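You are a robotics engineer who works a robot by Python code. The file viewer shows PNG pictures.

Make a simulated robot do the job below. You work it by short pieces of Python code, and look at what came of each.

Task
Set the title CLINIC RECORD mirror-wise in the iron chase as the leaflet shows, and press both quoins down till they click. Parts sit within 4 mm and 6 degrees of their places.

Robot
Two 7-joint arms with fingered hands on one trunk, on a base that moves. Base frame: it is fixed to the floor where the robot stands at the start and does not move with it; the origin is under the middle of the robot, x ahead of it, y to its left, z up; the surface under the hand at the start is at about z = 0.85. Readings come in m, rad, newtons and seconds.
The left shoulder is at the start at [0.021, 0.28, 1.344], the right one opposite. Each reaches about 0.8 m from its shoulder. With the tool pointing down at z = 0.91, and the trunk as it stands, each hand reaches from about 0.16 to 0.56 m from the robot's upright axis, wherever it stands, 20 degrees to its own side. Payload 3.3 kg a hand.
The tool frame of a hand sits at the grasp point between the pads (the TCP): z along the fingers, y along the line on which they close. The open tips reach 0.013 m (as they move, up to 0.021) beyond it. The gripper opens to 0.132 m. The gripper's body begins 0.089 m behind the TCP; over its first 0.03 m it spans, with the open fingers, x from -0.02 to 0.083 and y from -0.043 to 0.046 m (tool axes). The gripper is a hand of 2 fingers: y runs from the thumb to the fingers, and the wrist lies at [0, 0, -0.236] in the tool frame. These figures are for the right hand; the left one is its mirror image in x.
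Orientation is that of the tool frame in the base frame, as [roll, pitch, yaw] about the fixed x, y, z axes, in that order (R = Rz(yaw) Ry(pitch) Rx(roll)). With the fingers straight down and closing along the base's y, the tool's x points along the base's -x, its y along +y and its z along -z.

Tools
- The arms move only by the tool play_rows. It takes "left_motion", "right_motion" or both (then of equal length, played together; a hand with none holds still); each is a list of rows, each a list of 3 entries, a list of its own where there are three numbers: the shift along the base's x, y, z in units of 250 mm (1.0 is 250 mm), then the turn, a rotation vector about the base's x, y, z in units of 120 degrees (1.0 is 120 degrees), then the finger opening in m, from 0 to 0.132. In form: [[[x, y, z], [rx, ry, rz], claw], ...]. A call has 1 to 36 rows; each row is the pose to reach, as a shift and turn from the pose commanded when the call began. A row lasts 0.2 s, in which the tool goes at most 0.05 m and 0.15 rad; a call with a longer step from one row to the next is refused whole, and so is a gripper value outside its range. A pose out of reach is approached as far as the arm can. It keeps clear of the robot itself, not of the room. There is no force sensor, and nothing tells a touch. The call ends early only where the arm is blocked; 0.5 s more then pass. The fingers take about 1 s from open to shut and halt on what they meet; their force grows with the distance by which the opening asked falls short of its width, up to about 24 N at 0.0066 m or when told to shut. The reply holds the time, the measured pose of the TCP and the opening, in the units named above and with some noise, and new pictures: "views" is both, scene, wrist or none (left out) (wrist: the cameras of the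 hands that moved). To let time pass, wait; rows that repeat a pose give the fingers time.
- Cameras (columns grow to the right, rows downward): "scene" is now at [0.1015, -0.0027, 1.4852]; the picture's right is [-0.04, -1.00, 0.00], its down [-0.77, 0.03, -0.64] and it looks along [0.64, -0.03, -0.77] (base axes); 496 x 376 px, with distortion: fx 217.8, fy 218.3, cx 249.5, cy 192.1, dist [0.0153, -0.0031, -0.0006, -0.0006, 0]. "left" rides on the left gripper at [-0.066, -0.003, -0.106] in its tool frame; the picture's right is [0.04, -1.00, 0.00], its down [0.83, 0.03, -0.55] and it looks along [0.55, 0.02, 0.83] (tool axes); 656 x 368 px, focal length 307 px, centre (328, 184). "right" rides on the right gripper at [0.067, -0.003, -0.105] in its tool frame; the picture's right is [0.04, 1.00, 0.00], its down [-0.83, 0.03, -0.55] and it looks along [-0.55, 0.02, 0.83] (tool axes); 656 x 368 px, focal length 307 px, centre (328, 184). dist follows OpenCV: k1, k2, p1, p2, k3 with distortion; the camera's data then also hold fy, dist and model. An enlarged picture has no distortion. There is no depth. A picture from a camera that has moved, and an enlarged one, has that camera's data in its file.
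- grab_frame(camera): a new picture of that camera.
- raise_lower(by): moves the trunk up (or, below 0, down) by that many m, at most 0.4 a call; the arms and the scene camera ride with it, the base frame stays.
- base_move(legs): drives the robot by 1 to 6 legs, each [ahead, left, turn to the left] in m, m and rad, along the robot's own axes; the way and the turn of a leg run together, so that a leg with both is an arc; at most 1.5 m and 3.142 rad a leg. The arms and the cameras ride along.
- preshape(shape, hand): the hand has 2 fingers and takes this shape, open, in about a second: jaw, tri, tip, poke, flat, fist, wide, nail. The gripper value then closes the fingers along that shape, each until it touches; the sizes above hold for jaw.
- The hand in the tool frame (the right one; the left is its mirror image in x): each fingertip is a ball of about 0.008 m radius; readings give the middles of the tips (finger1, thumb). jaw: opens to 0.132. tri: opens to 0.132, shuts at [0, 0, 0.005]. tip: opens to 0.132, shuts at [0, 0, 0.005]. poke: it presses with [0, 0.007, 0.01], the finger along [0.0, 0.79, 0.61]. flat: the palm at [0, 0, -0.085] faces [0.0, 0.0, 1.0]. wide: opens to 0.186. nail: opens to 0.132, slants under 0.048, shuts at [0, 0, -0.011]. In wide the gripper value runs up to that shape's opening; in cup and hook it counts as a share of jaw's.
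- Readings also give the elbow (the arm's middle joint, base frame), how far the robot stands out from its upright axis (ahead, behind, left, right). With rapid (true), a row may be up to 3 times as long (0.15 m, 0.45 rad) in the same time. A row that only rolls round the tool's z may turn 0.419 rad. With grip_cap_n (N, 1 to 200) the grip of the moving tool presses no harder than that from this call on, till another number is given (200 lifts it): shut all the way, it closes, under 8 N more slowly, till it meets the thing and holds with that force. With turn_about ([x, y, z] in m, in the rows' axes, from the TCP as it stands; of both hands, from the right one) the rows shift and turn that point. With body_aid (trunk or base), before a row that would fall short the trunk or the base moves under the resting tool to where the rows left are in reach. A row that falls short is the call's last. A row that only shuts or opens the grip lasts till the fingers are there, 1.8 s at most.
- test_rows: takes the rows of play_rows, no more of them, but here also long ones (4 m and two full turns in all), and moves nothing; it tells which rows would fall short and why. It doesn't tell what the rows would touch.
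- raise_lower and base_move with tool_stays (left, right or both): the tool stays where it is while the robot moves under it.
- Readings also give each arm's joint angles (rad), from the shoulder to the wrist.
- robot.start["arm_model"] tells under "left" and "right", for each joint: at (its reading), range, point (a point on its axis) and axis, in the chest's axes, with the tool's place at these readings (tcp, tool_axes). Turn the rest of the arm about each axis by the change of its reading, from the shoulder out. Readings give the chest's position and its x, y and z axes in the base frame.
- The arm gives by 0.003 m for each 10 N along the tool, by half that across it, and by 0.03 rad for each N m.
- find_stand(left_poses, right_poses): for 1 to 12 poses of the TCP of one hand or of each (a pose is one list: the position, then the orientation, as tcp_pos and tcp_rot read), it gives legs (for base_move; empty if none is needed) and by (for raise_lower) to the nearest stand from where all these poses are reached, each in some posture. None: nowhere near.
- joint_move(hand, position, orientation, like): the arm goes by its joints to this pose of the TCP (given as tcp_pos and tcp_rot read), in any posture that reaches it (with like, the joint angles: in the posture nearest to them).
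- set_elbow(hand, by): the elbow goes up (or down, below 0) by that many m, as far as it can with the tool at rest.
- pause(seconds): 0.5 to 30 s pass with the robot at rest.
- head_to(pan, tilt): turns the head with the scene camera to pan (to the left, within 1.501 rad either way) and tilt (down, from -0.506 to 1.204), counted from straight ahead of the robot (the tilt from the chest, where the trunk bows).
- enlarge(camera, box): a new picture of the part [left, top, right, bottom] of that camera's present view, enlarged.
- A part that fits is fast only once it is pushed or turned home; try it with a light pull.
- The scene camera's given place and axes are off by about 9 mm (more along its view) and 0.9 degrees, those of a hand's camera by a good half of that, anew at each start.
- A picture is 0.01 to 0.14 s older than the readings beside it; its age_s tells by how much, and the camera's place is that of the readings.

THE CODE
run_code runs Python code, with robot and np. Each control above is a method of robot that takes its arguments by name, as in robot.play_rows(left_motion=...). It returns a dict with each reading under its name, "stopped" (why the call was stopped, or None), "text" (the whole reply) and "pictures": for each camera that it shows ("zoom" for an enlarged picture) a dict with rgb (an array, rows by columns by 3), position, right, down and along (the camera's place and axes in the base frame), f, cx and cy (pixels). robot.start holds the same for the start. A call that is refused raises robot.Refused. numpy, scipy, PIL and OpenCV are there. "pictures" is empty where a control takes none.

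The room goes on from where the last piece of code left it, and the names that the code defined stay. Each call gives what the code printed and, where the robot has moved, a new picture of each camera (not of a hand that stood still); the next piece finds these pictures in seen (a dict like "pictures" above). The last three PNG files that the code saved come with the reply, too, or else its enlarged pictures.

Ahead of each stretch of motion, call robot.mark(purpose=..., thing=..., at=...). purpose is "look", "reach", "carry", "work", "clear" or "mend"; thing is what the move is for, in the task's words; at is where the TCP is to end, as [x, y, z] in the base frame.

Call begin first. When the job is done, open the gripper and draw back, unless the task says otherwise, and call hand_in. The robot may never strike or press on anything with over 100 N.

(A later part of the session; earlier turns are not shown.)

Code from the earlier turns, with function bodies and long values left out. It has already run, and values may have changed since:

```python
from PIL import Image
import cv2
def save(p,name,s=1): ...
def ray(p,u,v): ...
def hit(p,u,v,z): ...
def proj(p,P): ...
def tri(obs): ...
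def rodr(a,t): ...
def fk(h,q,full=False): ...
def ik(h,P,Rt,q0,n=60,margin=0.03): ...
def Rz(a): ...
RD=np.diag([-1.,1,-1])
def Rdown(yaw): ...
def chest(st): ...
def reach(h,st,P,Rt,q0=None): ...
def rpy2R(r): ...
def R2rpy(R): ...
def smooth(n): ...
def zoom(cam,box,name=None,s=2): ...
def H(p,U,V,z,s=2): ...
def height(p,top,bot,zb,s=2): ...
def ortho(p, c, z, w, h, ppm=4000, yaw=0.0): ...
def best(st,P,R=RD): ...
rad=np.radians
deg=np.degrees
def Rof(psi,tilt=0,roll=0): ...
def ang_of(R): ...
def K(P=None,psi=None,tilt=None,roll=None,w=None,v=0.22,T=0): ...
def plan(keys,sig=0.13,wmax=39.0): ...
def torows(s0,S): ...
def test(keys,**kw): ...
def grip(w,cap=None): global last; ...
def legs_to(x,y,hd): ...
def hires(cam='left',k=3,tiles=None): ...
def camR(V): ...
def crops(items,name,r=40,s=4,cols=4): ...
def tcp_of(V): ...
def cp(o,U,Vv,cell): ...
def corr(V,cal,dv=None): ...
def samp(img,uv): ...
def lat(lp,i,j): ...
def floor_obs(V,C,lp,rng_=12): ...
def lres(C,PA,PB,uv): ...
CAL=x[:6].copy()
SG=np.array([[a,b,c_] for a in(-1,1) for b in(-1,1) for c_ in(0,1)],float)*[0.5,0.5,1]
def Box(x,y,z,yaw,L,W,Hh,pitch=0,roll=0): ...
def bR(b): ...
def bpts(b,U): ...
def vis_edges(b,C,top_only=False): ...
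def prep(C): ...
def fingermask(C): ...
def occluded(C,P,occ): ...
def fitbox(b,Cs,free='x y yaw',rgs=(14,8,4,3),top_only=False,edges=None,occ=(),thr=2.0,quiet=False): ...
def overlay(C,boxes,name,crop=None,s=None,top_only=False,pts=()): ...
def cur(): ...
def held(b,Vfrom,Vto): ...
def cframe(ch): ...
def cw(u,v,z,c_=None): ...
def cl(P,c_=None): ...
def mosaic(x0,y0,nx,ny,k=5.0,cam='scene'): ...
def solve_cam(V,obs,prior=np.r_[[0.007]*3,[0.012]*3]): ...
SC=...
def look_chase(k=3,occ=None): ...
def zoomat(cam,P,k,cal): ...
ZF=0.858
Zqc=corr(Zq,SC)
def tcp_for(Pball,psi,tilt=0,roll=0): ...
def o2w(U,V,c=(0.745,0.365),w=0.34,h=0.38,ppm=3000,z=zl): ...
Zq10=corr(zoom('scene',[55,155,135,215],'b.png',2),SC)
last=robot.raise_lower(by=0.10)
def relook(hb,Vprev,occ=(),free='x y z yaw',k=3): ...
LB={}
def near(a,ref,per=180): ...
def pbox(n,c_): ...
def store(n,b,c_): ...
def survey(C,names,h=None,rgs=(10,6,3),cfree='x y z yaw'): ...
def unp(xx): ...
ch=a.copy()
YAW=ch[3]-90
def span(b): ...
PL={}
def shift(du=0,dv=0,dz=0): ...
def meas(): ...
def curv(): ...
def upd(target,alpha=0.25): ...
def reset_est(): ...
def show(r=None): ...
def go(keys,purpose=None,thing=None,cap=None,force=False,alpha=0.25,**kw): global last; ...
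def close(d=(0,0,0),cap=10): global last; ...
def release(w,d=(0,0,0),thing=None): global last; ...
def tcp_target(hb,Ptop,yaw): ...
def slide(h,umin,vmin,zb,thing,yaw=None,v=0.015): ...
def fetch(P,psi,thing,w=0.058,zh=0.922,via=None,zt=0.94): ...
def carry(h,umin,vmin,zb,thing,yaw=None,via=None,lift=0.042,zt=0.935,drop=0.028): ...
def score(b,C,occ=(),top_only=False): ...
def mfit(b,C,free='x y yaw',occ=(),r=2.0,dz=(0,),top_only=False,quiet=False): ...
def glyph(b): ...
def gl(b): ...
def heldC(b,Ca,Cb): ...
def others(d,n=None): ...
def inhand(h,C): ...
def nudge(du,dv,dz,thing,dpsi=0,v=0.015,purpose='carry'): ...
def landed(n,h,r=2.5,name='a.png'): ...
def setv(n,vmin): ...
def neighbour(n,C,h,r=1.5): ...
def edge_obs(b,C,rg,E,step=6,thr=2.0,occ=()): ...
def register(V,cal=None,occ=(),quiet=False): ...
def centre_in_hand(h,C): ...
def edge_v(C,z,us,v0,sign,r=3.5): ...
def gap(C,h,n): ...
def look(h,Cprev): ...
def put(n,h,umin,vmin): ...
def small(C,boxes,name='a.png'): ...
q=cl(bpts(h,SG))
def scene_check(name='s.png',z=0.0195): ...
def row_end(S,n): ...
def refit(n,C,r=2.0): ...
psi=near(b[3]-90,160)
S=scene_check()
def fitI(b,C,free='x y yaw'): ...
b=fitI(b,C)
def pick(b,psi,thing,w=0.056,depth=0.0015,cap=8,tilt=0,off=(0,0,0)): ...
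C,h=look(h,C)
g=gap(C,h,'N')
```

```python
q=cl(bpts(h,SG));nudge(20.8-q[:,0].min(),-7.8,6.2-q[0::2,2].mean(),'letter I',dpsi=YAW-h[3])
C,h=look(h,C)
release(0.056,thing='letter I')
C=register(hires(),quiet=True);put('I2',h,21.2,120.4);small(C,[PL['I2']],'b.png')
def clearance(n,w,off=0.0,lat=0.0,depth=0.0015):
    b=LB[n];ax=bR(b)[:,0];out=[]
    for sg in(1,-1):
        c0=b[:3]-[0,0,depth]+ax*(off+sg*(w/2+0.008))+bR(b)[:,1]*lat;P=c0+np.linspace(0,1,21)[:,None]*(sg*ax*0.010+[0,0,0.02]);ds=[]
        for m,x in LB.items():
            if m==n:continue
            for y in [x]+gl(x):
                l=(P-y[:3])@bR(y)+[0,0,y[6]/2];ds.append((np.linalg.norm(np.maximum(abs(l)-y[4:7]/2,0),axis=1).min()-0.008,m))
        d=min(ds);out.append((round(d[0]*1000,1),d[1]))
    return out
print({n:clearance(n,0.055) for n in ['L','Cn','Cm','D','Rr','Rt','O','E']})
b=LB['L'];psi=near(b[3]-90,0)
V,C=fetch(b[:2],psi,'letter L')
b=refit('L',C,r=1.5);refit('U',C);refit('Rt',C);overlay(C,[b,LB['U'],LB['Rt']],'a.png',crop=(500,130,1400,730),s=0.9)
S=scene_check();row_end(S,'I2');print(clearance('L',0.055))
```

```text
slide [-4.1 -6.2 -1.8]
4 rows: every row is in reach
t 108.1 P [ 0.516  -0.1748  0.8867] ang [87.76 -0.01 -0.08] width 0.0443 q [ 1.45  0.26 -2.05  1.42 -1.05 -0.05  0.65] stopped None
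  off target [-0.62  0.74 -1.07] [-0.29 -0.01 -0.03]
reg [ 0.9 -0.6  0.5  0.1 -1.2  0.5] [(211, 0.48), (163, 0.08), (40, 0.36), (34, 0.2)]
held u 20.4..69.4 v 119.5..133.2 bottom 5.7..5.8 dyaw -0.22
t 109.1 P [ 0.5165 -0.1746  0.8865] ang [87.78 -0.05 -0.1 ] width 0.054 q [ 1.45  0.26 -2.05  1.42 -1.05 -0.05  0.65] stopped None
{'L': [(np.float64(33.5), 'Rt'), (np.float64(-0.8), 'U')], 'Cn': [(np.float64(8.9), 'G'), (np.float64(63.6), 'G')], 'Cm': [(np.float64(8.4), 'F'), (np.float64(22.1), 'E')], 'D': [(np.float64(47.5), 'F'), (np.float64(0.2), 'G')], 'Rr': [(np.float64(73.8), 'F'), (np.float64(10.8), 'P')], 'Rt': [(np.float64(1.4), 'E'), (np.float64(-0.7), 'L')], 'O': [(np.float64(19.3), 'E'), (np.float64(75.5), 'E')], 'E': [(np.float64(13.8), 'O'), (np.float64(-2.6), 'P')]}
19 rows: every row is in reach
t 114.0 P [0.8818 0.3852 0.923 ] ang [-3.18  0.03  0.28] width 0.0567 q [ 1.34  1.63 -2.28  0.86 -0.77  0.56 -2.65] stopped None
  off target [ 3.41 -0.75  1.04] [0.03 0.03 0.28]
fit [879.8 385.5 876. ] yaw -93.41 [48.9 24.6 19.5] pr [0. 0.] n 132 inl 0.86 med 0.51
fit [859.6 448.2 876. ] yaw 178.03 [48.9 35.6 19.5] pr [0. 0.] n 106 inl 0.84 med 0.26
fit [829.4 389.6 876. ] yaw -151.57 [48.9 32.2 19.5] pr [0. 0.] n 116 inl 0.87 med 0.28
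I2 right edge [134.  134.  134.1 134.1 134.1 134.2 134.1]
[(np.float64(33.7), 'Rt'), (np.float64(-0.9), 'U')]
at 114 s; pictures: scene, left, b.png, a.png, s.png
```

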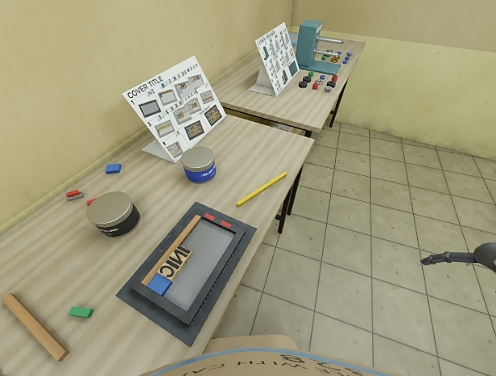

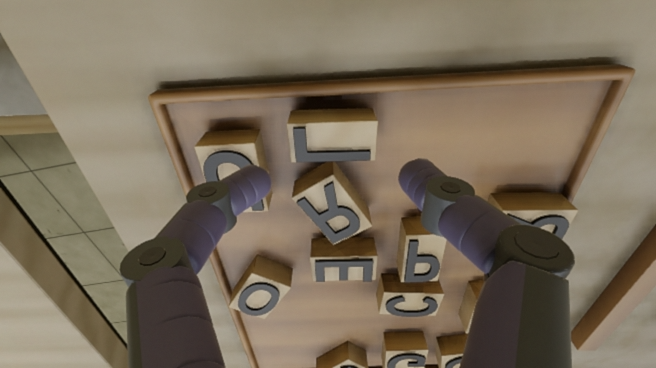

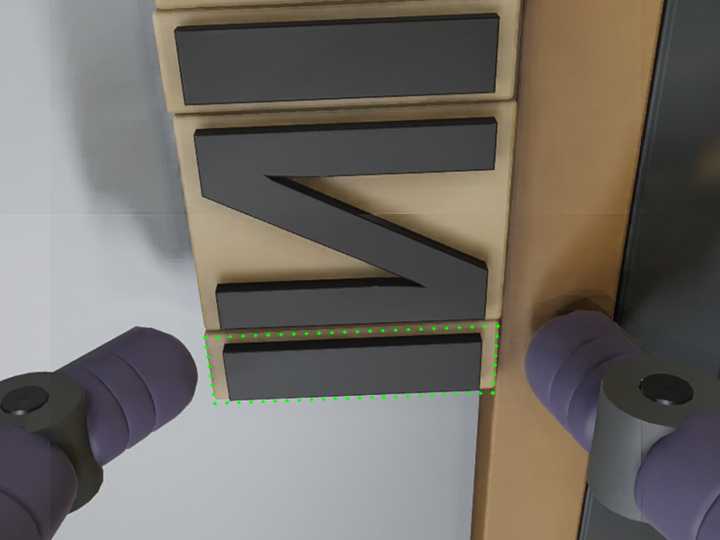

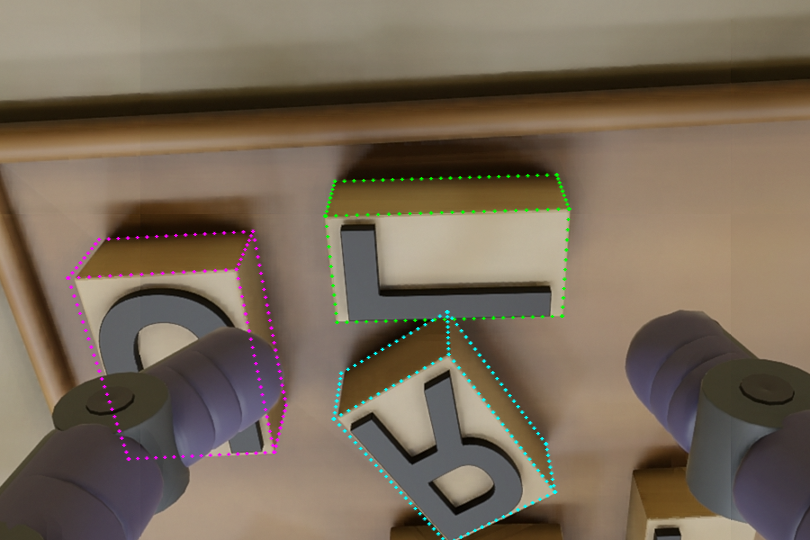

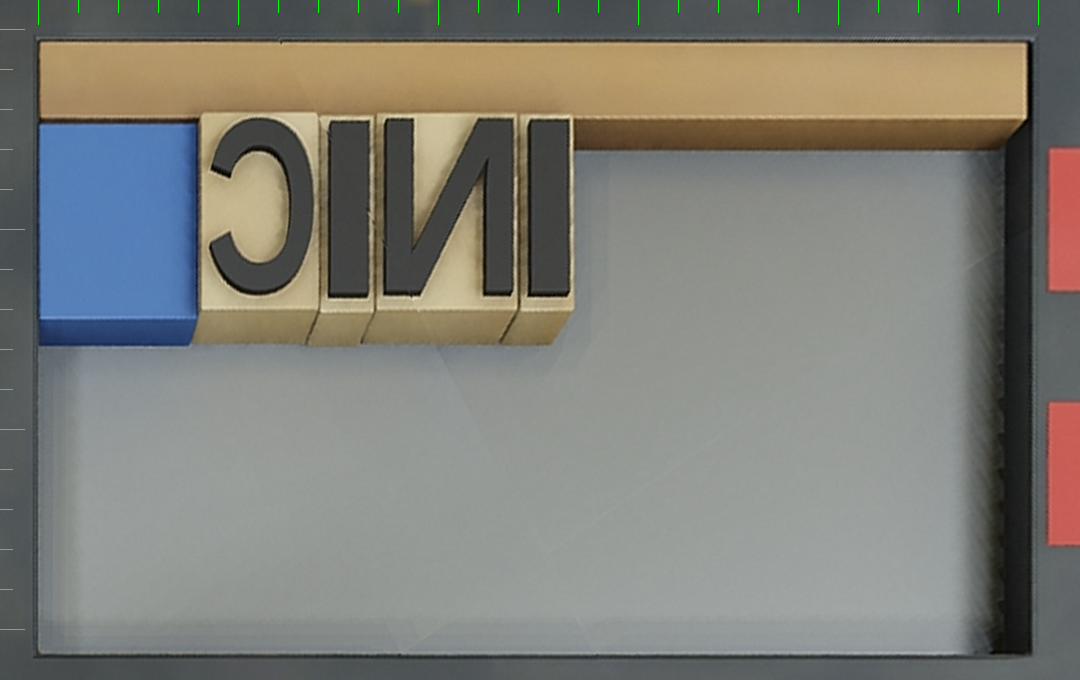

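```python
print(clearance('L',0.0555,0.0013,0.002));setv('I2',120.6)
b=LB.pop('L');off=bR(b)[:,0]*0.0013+bR(b)[:,1]*0.002
C,h=pick(b,near(b[3]-90,0),'letter L',w=0.0555,off=off);overlay(C,[h],'b.png',crop=(500,250,1400,750),s=0.8)
```

```text
[(np.float64(36.1), 'Rt'), (np.float64(0.2), 'U')]
5 rows: every row is in reach
t 115.2 P [0.882  0.384  0.8783] ang [-3.13  0.16  0.29] width 0.055 q [ 1.05  1.48 -2.48  0.83 -0.19  0.69 -2.17] stopped None
  off target [ 0.3  -0.03 -1.2 ] [0.28 0.16 0.29]
t 116.4 P [0.8824 0.3846 0.8796] ang [-3.15  0.06  0.31] width 0.0462 q [ 1.04  1.48 -2.48  0.82 -0.17  0.69 -2.16] stopped None
  off [0.6  0.54 0.39]
fit [878.8 384.6 876. ] yaw -94.44 [48.9 24.6 19.5] pr [0. 0.] n 114 inl 0.66 med 0.70
top rel. balls (tool) [ 3.6  0.4 -1.4] yaw rel -1.29
at 116 s; pictures: scene, left, b.png
```

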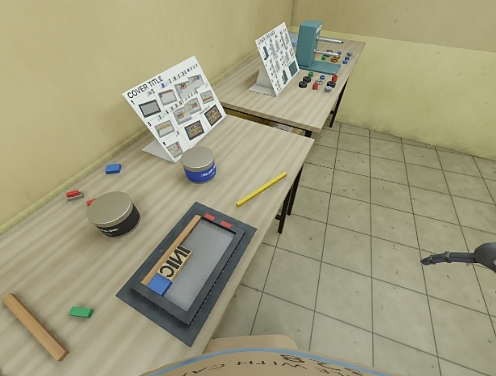

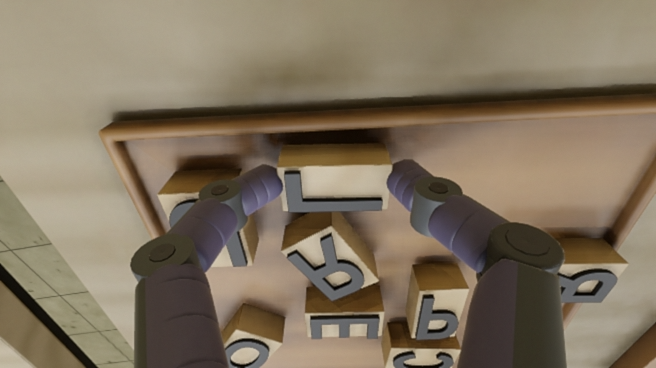

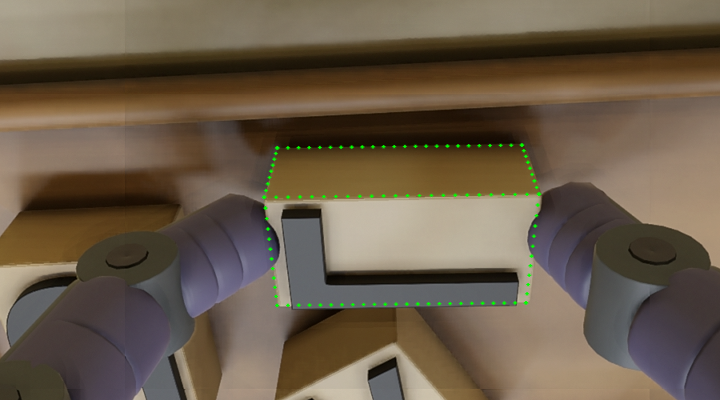

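```python
def gap(C,h,n):
    q=cl(bpts(PL[n],SG));u0,u1,v1=q[:,0].min(),q[:,0].max(),q[:,1].max();e=edge_v(C,PL[n][2]-0.0003,[u0+1.3,u0+2.0,u1-2.0,u1-1.3],v1-0.8,-1,2.2)
    qh=cl(bpts(h,SG[1::2]));f=edge_v(C,h[2],np.linspace(qh[:,0].min()+6,qh[:,0].max()-6,3),cl(h[:3])[1]-h[5]*500,1,2.0)
    print('neighbour edge',e.round(1).tolist(),'held edge',f.round(1).tolist(),'model',qh[:,1].min().round(1))
    return np.median(f[:,0])-e[e[:,1].argmax(),0]
carry(h,25.0,139.5,8.0,'letter L',yaw=near(YAW,h[3]+90,360))
C,h=look(h,C);g=gap(C,h,'I2');print(g);small(C,[h,PL['I2']])
```

```text
22 rows: every row is in reach
t 121.8 P [ 0.5108 -0.1974  0.8891] ang [88.96 -0.25  0.06] width 0.0455 q [ 1.36  0.21 -1.86  1.25 -1.18 -0.09  0.53] stopped None
  off target [-0.65  0.69  0.04] [-0.4  -0.29 -0.07]
reg [ 1.  -0.1  0.  -0.1 -0.4  0.1] [(193, 0.18), (165, 0.02), (59, 0.83), (58, 1.03)]
held u 24.5..73.6 v 138.7..163.7 bottom 7.9..8.2 dyaw -0.39
neighbour edge [[133.4, 84.4], [133.5, 77.6], [133.6, 43.3], [133.5, 41.3]] held edge [[139.0, 41.2], [139.1, 41.6], [139.3, 16.4]] model 138.8
5.741439988804387
at 122 s; pictures: scene, left, a.png
```

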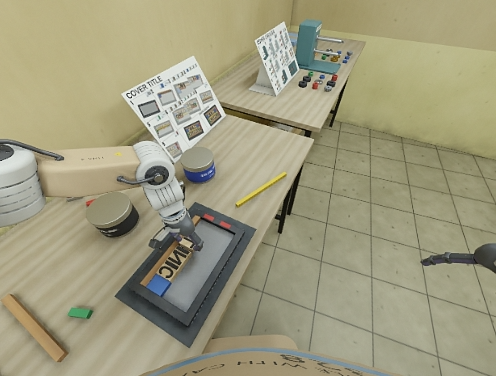

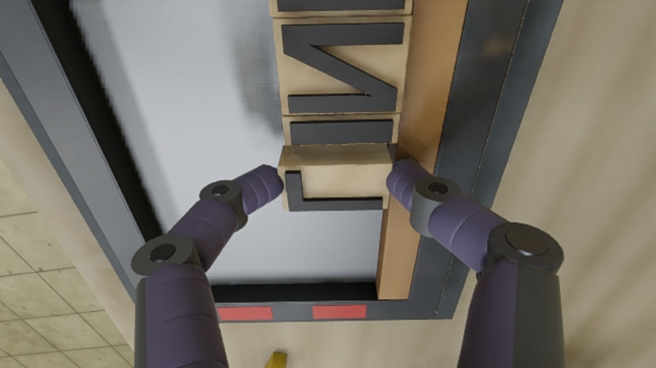

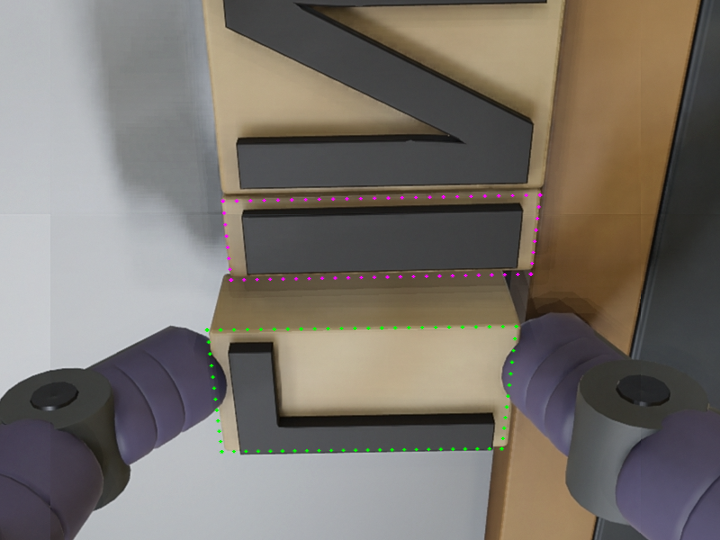

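```python
def home(n,h,C,g,umin,vmin,thing,w=0.056,zb=6.2,dpsi=None):
    q=cl(bpts(h,SG));u_=cl(h[:3])[0]-h[4]*500
    nudge(umin-u_,-g,zb-q[0::2,2].mean(),thing,dpsi=near(YAW,h[3],90)-h[3] if dpsi is None else dpsi)
    C,h=look(h,C)
    release(w,thing=thing)
    C=register(hires(),quiet=True);put(n,h,umin+0.4,vmin);small(C,[PL[n]],'b.png');return C
home('L',h,C,5.9,20.7,134.5,'letter L',dpsi=0)
b=LB['Cn'];psi=b[3]+90
V,C=fetch(b[:2],psi,'letter C')
b=refit('Cn',C,r=1.5);overlay(C,[b],'a.png',crop=(600,130,1400,730),s=0.9)
S=scene_check();row_end(S,'L');print(clearance('Cn',0.057))
```

```text
slide [-3.4 -6.4 -1.8]
4 rows: every row is in reach
t 122.9 P [ 0.5149 -0.1925  0.8883] ang [88.92 -0.21  0.11] width 0.0455 q [ 1.36  0.23 -1.86  1.27 -1.18 -0.1   0.54] stopped None
  off target [-0.09 -0.83  1.02] [-0.04 -0.18 -0.  ]
reg [-0.1  0.  -0.7  0.5 -0.3  0.3] [(210, 0.38), (166, 0.1), (59, 0.75), (52, 1.0)]
held u 21.7..70.8 v 133.4..158.5 bottom 6.3..6.6 dyaw -0.43
t 124.1 P [ 0.5138 -0.1903  0.8869] ang [88.95 -0.22  0.18] width 0.0552 q [ 1.35  0.23 -1.86  1.28 -1.18 -0.1   0.54] stopped None
18 rows: every row is in reach
t 128.8 P [0.6153 0.3977 0.9194] ang [41.58 -0.05 -0.14] width 0.0571 q [ 1.23  2.39 -2.3   2.09 -0.59 -0.19 -1.84] stopped None
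  off target [ 2.27 -2.25 -2.56] [ 0.02 -0.05 -0.14]
fit [612.3 398.4 876. ] yaw -48.28 [48.9 29.5 19.5] pr [0. 0.] n 164 inl 0.91 med 0.25
L right edge [159.5 159.4 159.4 159.2 159.1 159.  158.7]
[(np.float64(6.9), 'G'), (np.float64(63.1), 'G')]
at 129 s; pictures: scene, left, b.png, a.png, s.png
```

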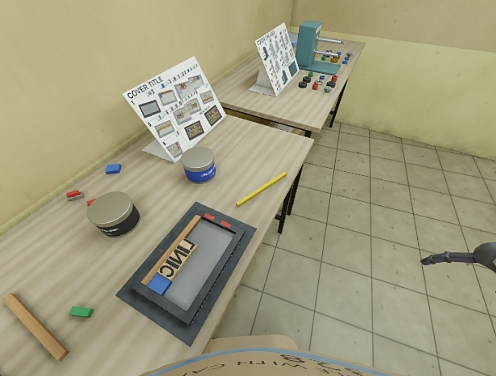

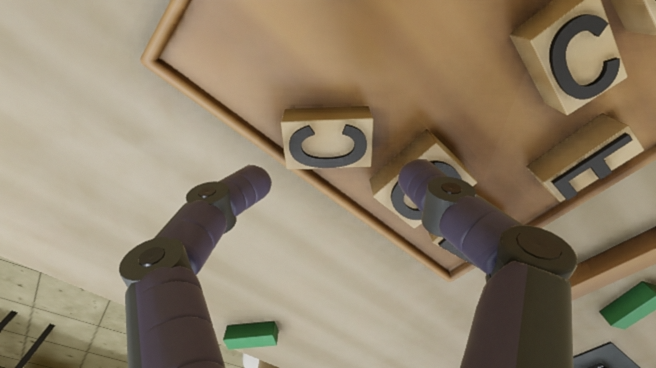

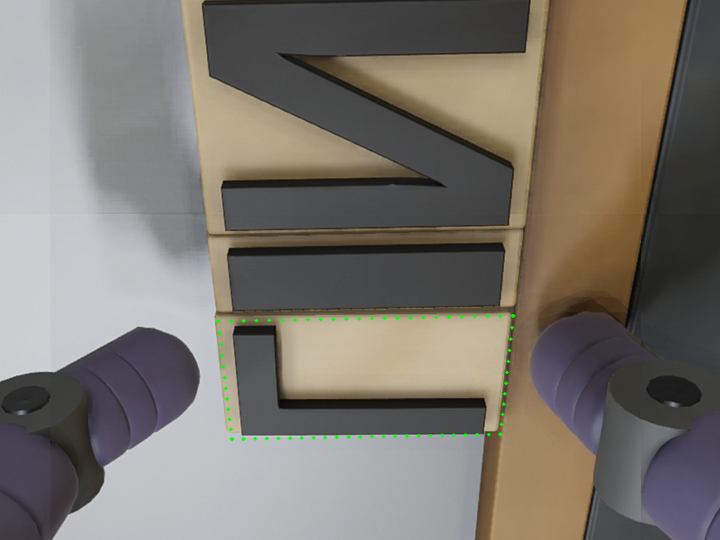

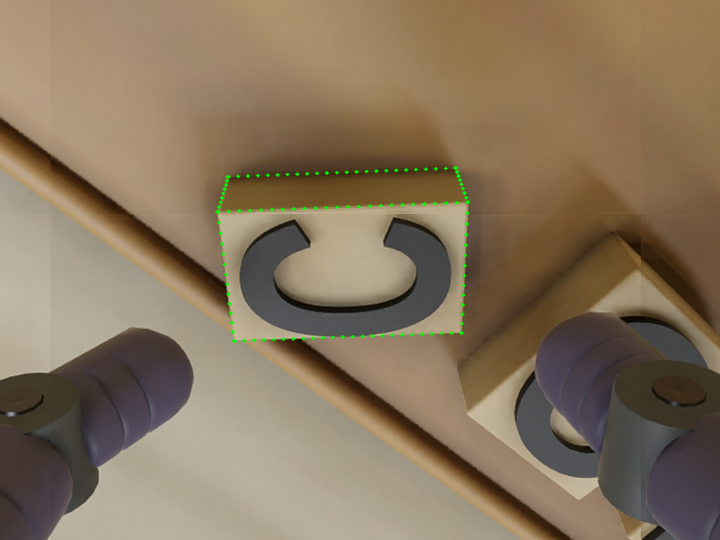

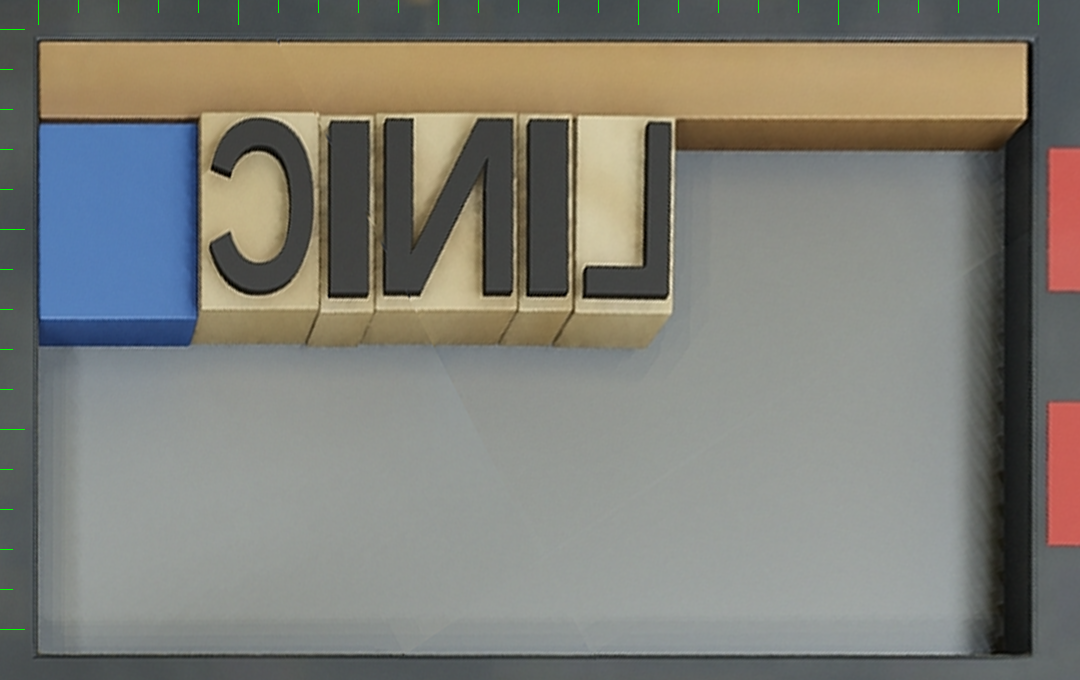

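```python
Cg=C
b=LB.pop('Cn')
C,h=pick(b,b[3]+90,'letter C',w=0.057)
carry(h,25.0,164.5,8.0,'letter C',yaw=near(YAW,h[3]+45,360))
C,h=look(h,C);g=gap(C,h,'L');print(g);small(C,[h,PL['L']])
```

```text
5 rows: every row is in reach
t 130.2 P [0.6136 0.3989 0.8803] ang [41.58  0.05 -0.22] width 0.0571 q [ 1.37  2.33 -2.48  1.98 -0.52 -0.22 -1.88] stopped None
  off target [1.29 0.5  0.85] [-0.14  0.05 -0.22]
t 131.4 P [0.6138 0.3986 0.8804] ang [41.58  0.06 -0.21] width 0.0456 q [ 1.37  2.33 -2.48  1.98 -0.52 -0.22 -1.88] stopped None
  off [1.14 0.07 0.65]
fit [612.6 397.8 876. ] yaw -48.03 [48.9 29.5 19.5] pr [0. 0.] n 155 inl 0.68 med 0.52
top rel. balls (tool) [ 1.5  0.4 -0.6] yaw rel 0.38
22 rows: every row is in reach
t 136.4 P [ 0.5091 -0.2274  0.8887] ang [87.39  0.1  -0.25] width 0.0446 q [ 1.35  0.09 -1.85  1.01 -1.2  -0.04  0.4 ] stopped None
  off target [-1.47  0.18 -1.15] [-0.3   0.08 -0.15]
reg [-0.1 -1.5  0.5 -1.  -0.5  0.4] [(197, 0.28), (223, 0.49), (66, 0.6), (65, 0.22)]
held u 26.4..75.5 v 165.9..195.6 bottom 7.4..7.5 dyaw -0.28
neighbour edge [[158.8, 116.4], [158.9, 124.7], [158.2, 51.3], [158.1, 65.7]] held edge [[165.9, 38.9], [165.7, 43.4], [165.7, 34.8]] model 165.9
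6.833166496127774
at 136 s; pictures: scene, left, a.png
```

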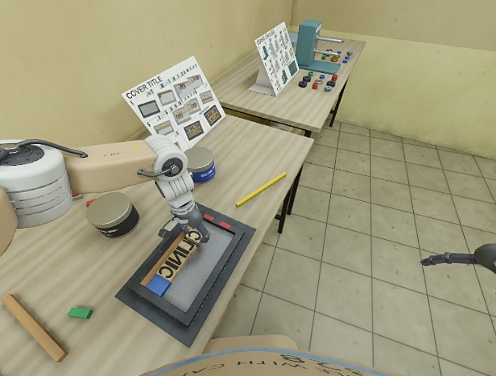

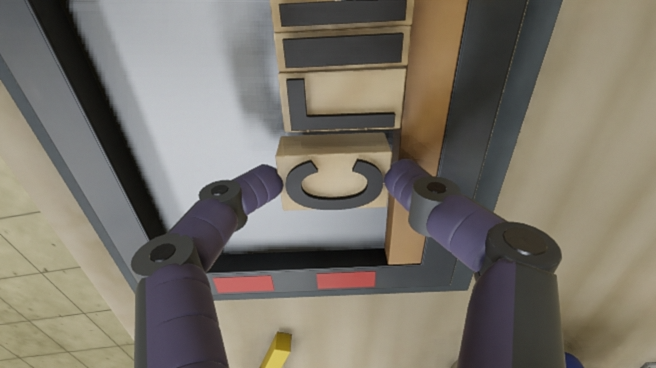

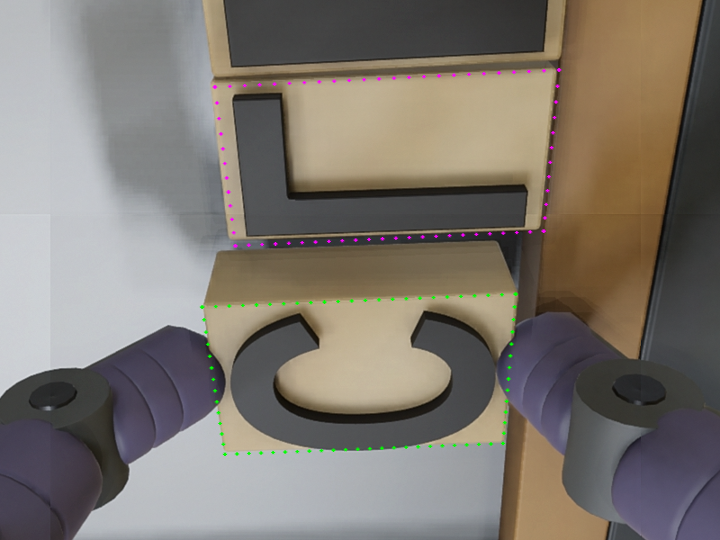

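```python
home('C2',h,C,7.7,20.7,159.0,'letter C')
B2_=np.array([H(Zqc,*c_,0.866) for c_ in [(682,202),(756,159),(867,222),(792,266)]])
bl2=Box(*B2_.mean(0),deg(np.arctan2(*(B2_[0]+B2_[1]-B2_[2]-B2_[3])[1::-1])),0.0492,0.0398,0.0154)
bl2=fitbox(bl2,[Zqc,Zq10],'x y yaw',rgs=(8,5,3))
def feas(st,P,R,m=0.0):
    return round(float(best(st,P,R)[1]),3)
for hd,x_ in [(-78,0.19),(-88,0.205)]:
  for y_ in (-0.10,-0.14,-0.18):
    for tl in (-15,-25):
        ps=bl2[3]-90;Pp=tcp_for(bl2[:3]+[0.012,-0.004,0],ps,tl);Pl=tcp_for(cw(45.5,209,0.883)+[0,0.015,0],88,tl)
        print(hd,y_,tl,'pick',[feas((x_,y_,rad(hd),dz),Pp,Rof(ps,tl)) for dz in(0,-0.05,-0.1)],'place',[feas((x_,y_,rad(hd),0),Pl+[0,0,z_],Rof(88,tl)) for z_ in (0,0.04)],'yellow',feas((x_,y_,rad(hd),0),[0.403,-0.516,0.868],RD))
```

```text
slide [-4.7 -7.8 -2.1]
4 rows: every row is in reach
t 138.1 P [ 0.513  -0.2211  0.8881] ang [87.8   0.08 -0.27] width 0.0446 q [ 1.34  0.13 -1.84  1.06 -1.2  -0.06  0.42] stopped None
  off target [-2.13 -1.2   0.59] [ 0.13  0.04 -0.13]
reg [ 0.9 -0.3 -0.5 -0.1 -1.2  1. ] [(190, 0.44), (220, 0.28), (65, 0.69), (56, 0.29)]
held u 21.6..70.6 v 158.1..187.7 bottom 5.7..5.8 dyaw 0.16
t 139.1 P [ 0.5143 -0.22    0.8876] ang [87.82 -0.04 -0.21] width 0.055 q [ 1.34  0.13 -1.84  1.06 -1.2  -0.06  0.42] stopped None
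fit [ 995.1 -352.2  866. ] yaw 36.37 [49.2 39.8 15.4] pr [0. 0.] n 112 inl 0.98 med 0.26
-78 -0.1 -15 pick [0.042, 0.024, 0.013] place [0.0, 0.0] yellow 0.0
-78 -0.1 -25 pick [0.02, 0.0, 0.0] place [0.0, 0.0] yellow 0.0
-78 -0.14 -15 pick [0.028, 0.009, 0.0] place [0.0, 0.0] yellow 0.0
-78 -0.14 -25 pick [0.006, 0.0, 0.0] place [0.0, 0.0] yellow 0.0
-78 -0.18 -15 pick [0.015, 0.0, 0.0] place [0.0, 0.0] yellow 0.0
-78 -0.18 -25 pick [0.0, 0.0, 0.0] place [0.0, 0.0] yellow 0.0
-88 -0.1 -15 pick [0.01, 0.0, 0.0] place [0.0, 0.0] yellow 0.0
-88 -0.1 -25 pick [0.0, 0.0, 0.0] place [0.0, 0.0] yellow 0.0
-88 -0.14 -15 pick [0.001, 0.0, 0.0] place [0.0, 0.0] yellow 0.0
-88 -0.14 -25 pick [0.0, 0.0, 0.0] place [0.0, 0.0] yellow 0.0
-88 -0.18 -15 pick [0.0, 0.0, 0.0] place [0.0, 0.012] yellow 0.0
-88 -0.18 -25 pick [0.0, 0.0, 0.0] place [0.0, 0.0] yellow 0.0
at 139 s; pictures: scene, left, b.png
```

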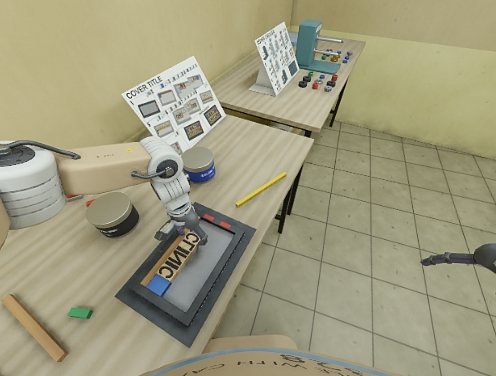

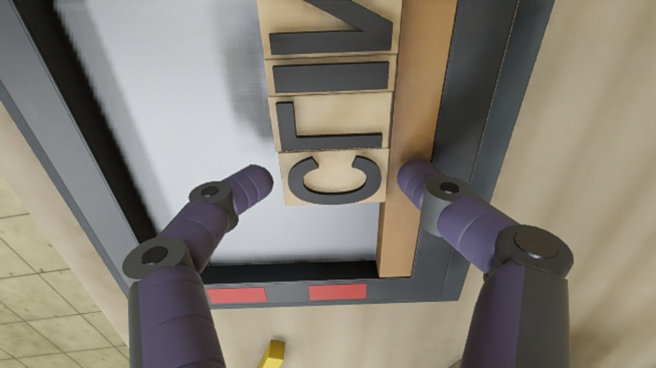

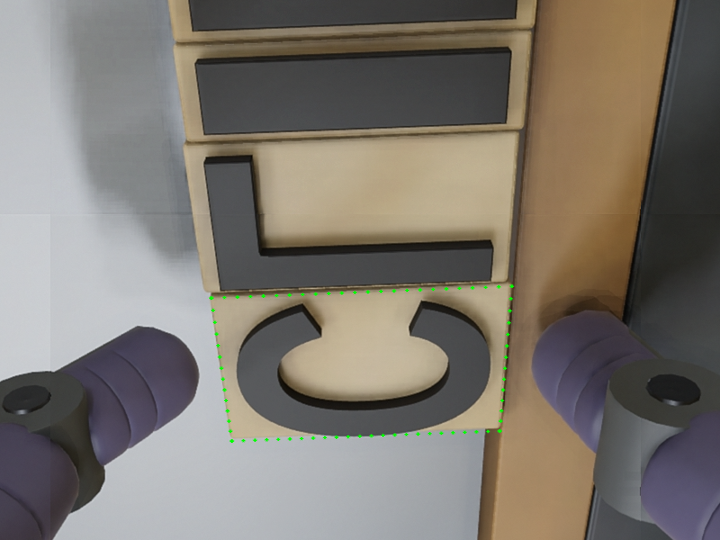

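```python
def emul(keys,stB):
    bx,by,bh=last['robot x, y, heading'];da=bh-stB[2];out=[]
    for k in keys:
        k=dict(k)
        if k['P'] is not None:k['P']=np.array([bx,by,0])+Rz(da)@(np.array(k['P'])-[stB[0],stB[1],0])
        if k['psi'] is not None:k['psi']=k['psi']+deg(da)
        out.append(k)
    return out
stB=(0.203,-0.14,rad(-87));ps=bl2[3]-90;tl=-24
P0=curv()[:3];mid=np.array([0.79,-0.10,1.0])
k0=[K(P0+[0,0,0.012],v=0.08),K(P0+[0,0,0.04],v=0.14),K([0.62,-0.17,0.99],psi=60),K(mid,psi=5,w=0.064)]
Pp=tcp_for(bl2[:3]+[0.006,-0.002,-0.002],ps,tl);Pl=tcp_for(cw(45.5,209,0.883),88,tl)
kB=[K(mid,psi=5),K(Pp+[-0.02,0.02,0.1],psi=ps,tilt=tl),K(Pp)]
print(test(k0+emul(kB,stB)))
print(test(k0+emul(kB+[K(Pp+[0,0,0.1]),K([0.72,-0.32,0.99],psi=20),K(Pl+[0,0,0.05],psi=88),K(Pl)],stB)))
```

```text
36 rows: every row is in reach
True
57 rows: every row is in reach
True
at 139 s; pictures: scene
```

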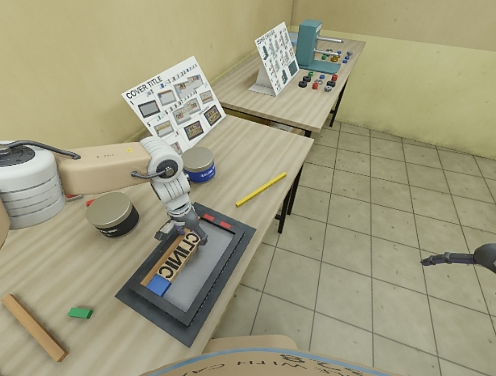

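```python
go(k0,'reach','blue space')
S=scene_check();row_end(S,'C2')
L=legs_to(*stB);print(L)
robot.mark(purpose='reach',thing='blue space',at=[float(v) for v in mid])
last=robot.base_move(legs=L,tool_stays='left');reset_est();show();print(last['robot x, y, heading'],last['chest position'],last['left_elbow'])
```

```text
14 rows: every row is in reach
t 142.5 P [ 0.7904 -0.1012  1.0019] ang [5.19 0.19 0.17] width 0.0628 q [ 1.78  0.7  -2.26  1.11 -1.13  0.39 -1.54] stopped None
  off target [ 0.35 -1.17  1.93] [0.19 0.16 0.35]
C2 right edge [188.5 188.3 188.5 188.7 188.3 188.4 188.5]
[[0, 0, -0.44543644923506664], [0.22588448048550439, 0.012895792949399904, 0]]
t 151.6 P [ 0.7905 -0.1065  1.0016] ang [5.11 0.29 0.13] width 0.0624 q [ 1.57  2.42 -1.73  2.01 -1.43 -0.06 -1.94] stopped None
[0.1975, -0.1468, -1.514] [0.2025, -0.1471, 1.342] [0.6889, 0.0584, 1.3388]
at 152 s; pictures: scene, right, left, s.png
```

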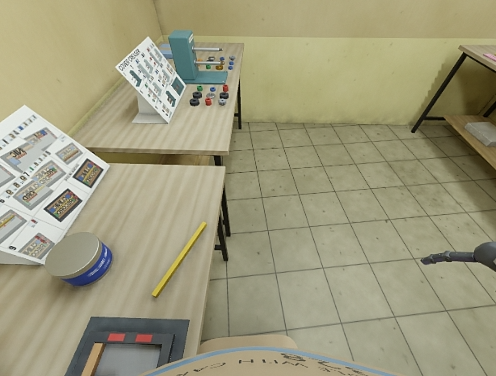

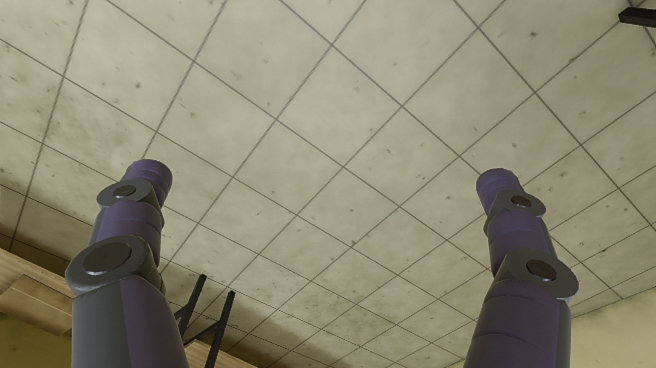

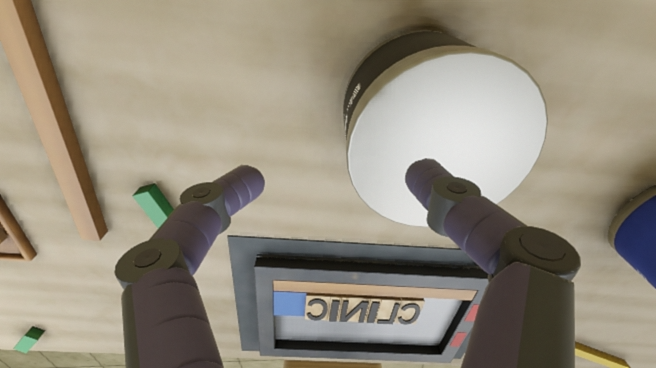

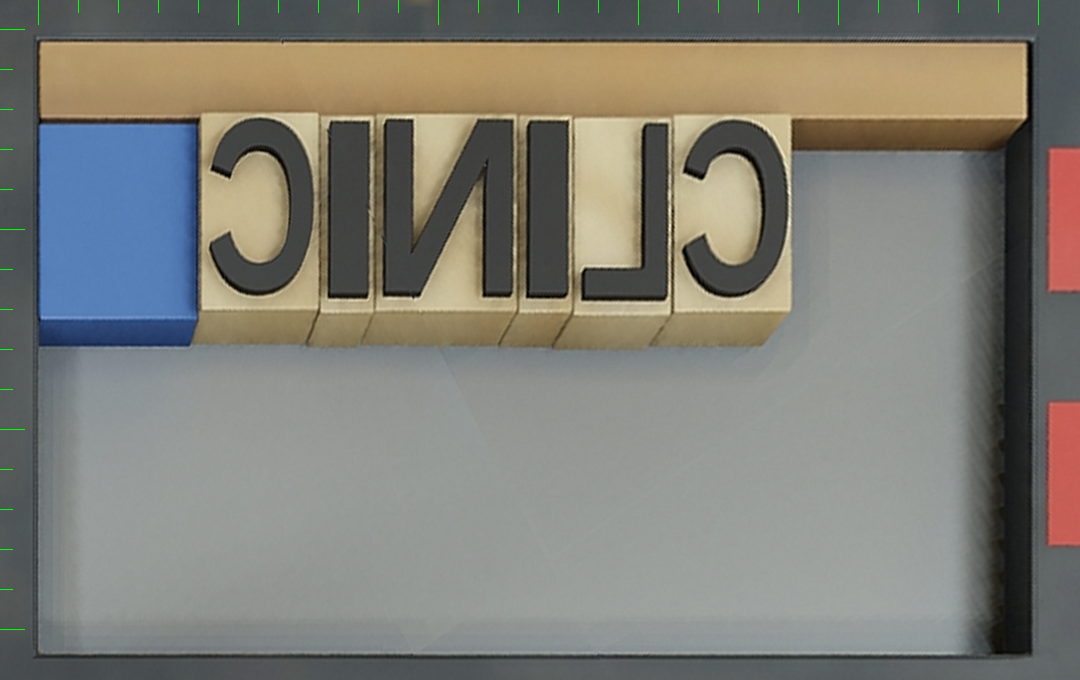

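```python
CB=corr(hires(),CAL);setv('C2',159.0)
G=tcp_for(bl2[:3]-[0,0,0.0015],ps,tl)
test([K([0.92,-0.26,0.985],psi=-35,tilt=-16),K(G+[-0.004,0.003,0.045],psi=ps,tilt=tl),K(G)])
go([K([0.92,-0.26,0.985],psi=-35,tilt=-16),K(G+[-0.004,0.003,0.06],psi=ps,tilt=tl,roll=0,w=0.062),K(G+[-0.002,0.002,0.04],v=0.1)],'reach','blue space')
V=hires();C=corr(V,CAL);CQ=C
bl2=fitbox(bl2,[C],'x y yaw',rgs=(20,10,5,3));overlay(C,[bl2],'a.png',s=0.5)
```

```text
11 rows: every row is in reach
11 rows: every row is in reach
t 154.2 P [ 0.9917 -0.3487  0.9088] ang [-53.65 -23.96  -0.29] width 0.0624 q [ 1.17  1.52 -2.14  1.01 -0.25  0.28 -2.7 ] stopped None
  off target [-0.16 -0.14 -0.23] [-0.01  0.04 -0.29]
fit [ 996.6 -352.5  866. ] yaw 37.07 [49.2 39.8 15.4] pr [0. 0.] n 153 inl 0.86 med 0.38
at 154 s; pictures: scene, left, a.png
```

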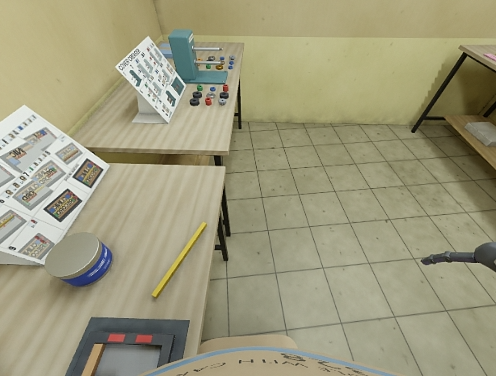

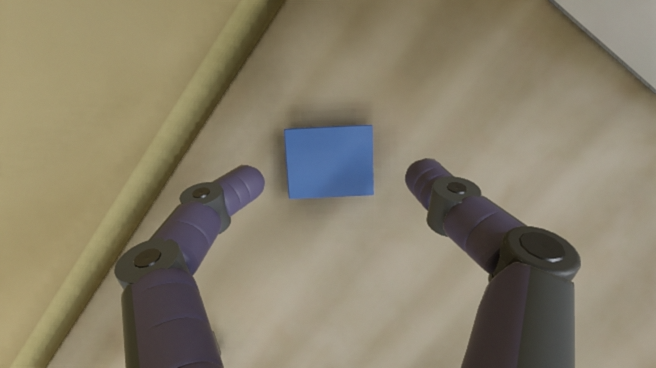

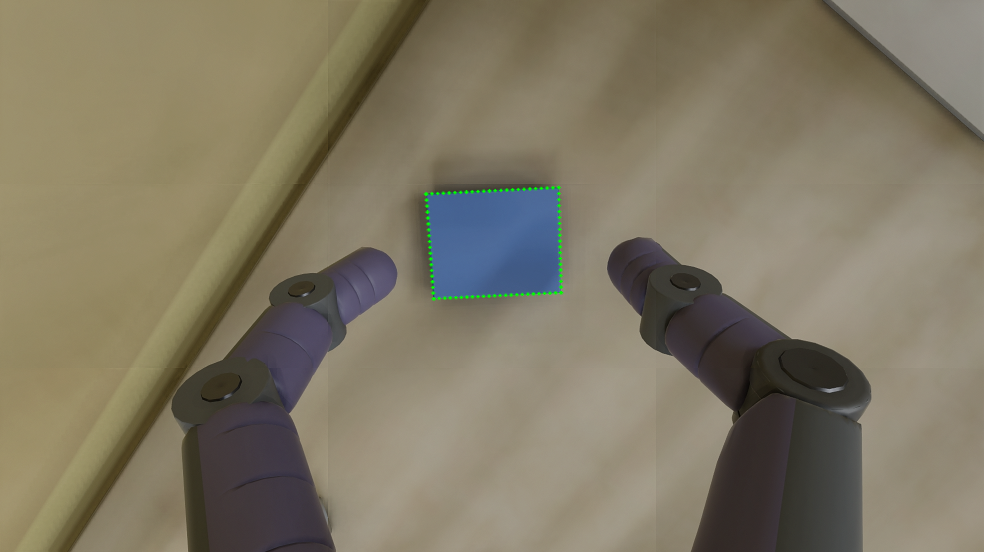

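```python
C,h=pick(bl2,bl2[3]-90,'blue space',w=0.060,depth=0.0010,tilt=tl)
h=centre_in_hand(fitbox(h,[C],'x y z yaw',rgs=(5,3)),C);print(inhand(h,C))
T,psi=tcp_target(h,cw(24.5+24.6,193.5+19.9,ZF+0.0195+0.0154),near(YAW,h[3]+141));P=curv()[:3];print(T,psi)
go([K(P+[0,0,0.02],v=0.08),K(P+[-0.03,0.0,0.09],psi=curv()[3]+12),K([0.72,-0.33,0.98],psi=30),K(T+[0,-0.003,0.04],psi=psi),K(T,v=0.07)],'carry','blue space')
C,h=look(h,C);h2=fitbox(h,[C],'x y z yaw pitch roll',rgs=(5,3));print(span(h2))
overlay(C,[h2,PL['C2'],ch],'a.png',top_only=True,s=0.55)
```

```text
5 rows: every row is in reach
t 156.2 P [ 0.9944 -0.3532  0.8694] ang [-53.05 -24.08  -0.17] width 0.0606 q [ 0.92  1.35 -2.17  0.82  0.    0.34 -2.47] stopped None
  off target [-0.97 -2.28 -0.16] [-0.13 -0.08 -0.17]
t 157.5 P [ 0.996  -0.3509  0.8679] ang [-53.04 -23.87  -0.27] width 0.0454 q [ 0.91  1.35 -2.17  0.8   0.01  0.35 -2.46] stopped None
  off [ 0.26 -0.89 -1.76]
fit [ 996.9 -352.   866. ] yaw 37.09 [49.2 39.8 15.4] pr [0. 0.] n 215 inl 0.80 med 0.28
top rel. balls (tool) [-0.5  0.4 -2.7] yaw rel 0.13
fit [ 996.9 -352.   866. ] yaw 37.08 [49.2 39.8 15.4] pr [0. 0.] n 216 inl 0.82 med 0.26
[-0.6  0.4 -2.8]
[ 0.5096 -0.2647  0.8947] 87.95082289458955
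24 rows: every row is in reach
t 163.5 P [ 0.511  -0.264   0.8932] ang [ 87.66 -24.09   0.05] width 0.0445 q [ 1.39  0.74 -2.18  2.14 -1.14 -0.09  1.25] stopped None
  off target [ 1.4   0.67 -1.51] [-0.29 -0.11  0.15]
reg [-1.3 -1.4  0.7  0.1 -0.2  1.1] [(131, 0.49), (251, 0.18), (6, 0.18), (11, 0.71)]
held u 24.3..73.6 v 194.1..234.1 bottom 18.5..18.9 dyaw -0.10
fit [ 509.7 -264.   892.1] yaw 178.27 [49.2 39.8 15.4] pr [2.85 0.91] n 216 inl 0.84 med 0.46
u 23.3..73.3 v 194.2..234.4 bottom 17.2..20.3 dyaw 0.20
at 164 s; pictures: scene, left, a.png
```

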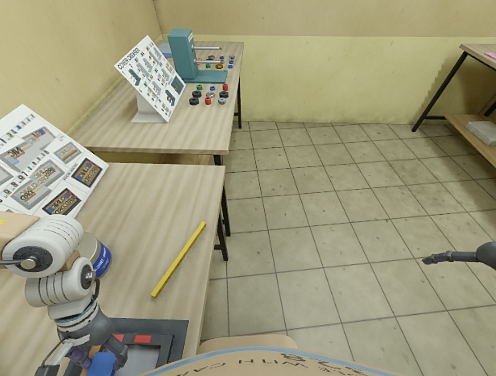

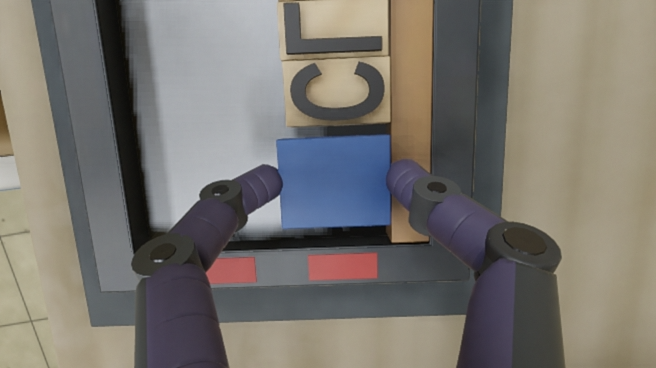

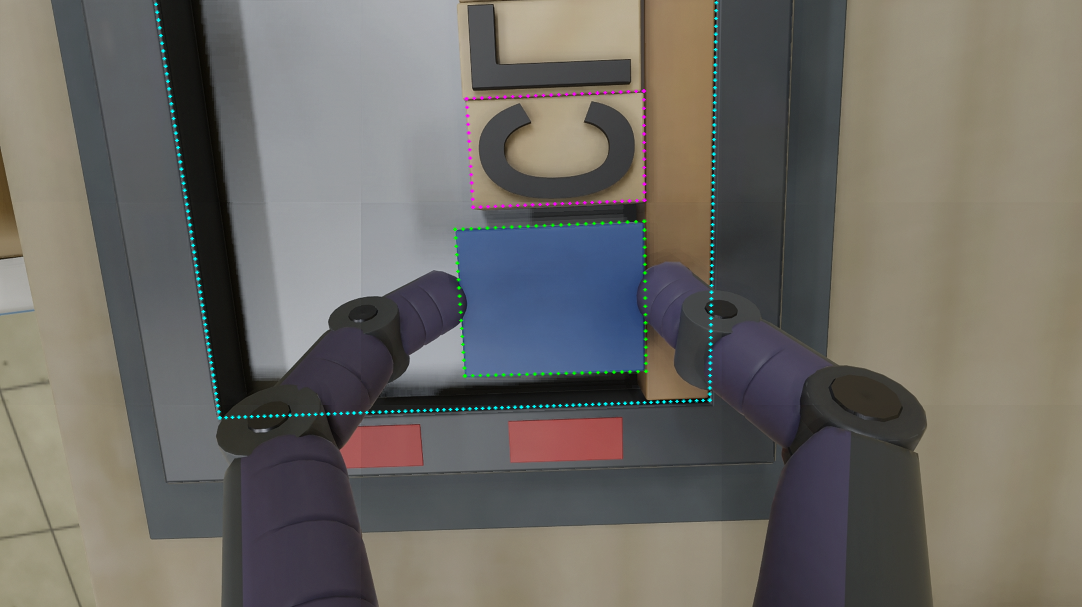

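```python
s=meas();P1=s[:3]+shift(-1.0,-2.8,-5.3);P2=s[:3]+shift(-3.2,-5.7,-5.3)
go([K(P1,psi=s[3]+0.05,v=0.02),K(P2,v=0.015)],'carry','blue space',sig=0.06)
C,h=look(h,C);h2=fitbox(h,[C],'x y z yaw',rgs=(5,3));print(span(h2))
```

```text
4 rows: every row is in reach
t 164.7 P [ 0.5123 -0.2581  0.8886] ang [ 87.73 -24.12   0.03] width 0.0445 q [ 1.37  0.75 -2.19  2.14 -1.13 -0.12  1.23] stopped None
  off target [-2.14  0.28  0.69] [ 0.01 -0.12  0.09]
reg [ 0.5 -1.2 -0.4 -0.5 -0.8  0.9] [(141, 0.26), (254, 0.13), (11, 0.15), (11, 0.48)]
held u 21.4..70.7 v 188.0..227.9 bottom 12.9..13.2 dyaw -0.05
fit [ 512.9 -258.6  886.2] yaw 178.11 [49.2 39.8 15.4] pr [-0.22 -0.23] n 213 inl 0.69 med 0.43
u 21.0..70.3 v 188.7..228.5 bottom 12.6..12.9 dyaw 0.03
at 165 s; pictures: scene, left, 921_zoom.png, 922_zoom.png, 923_zoom.png
```

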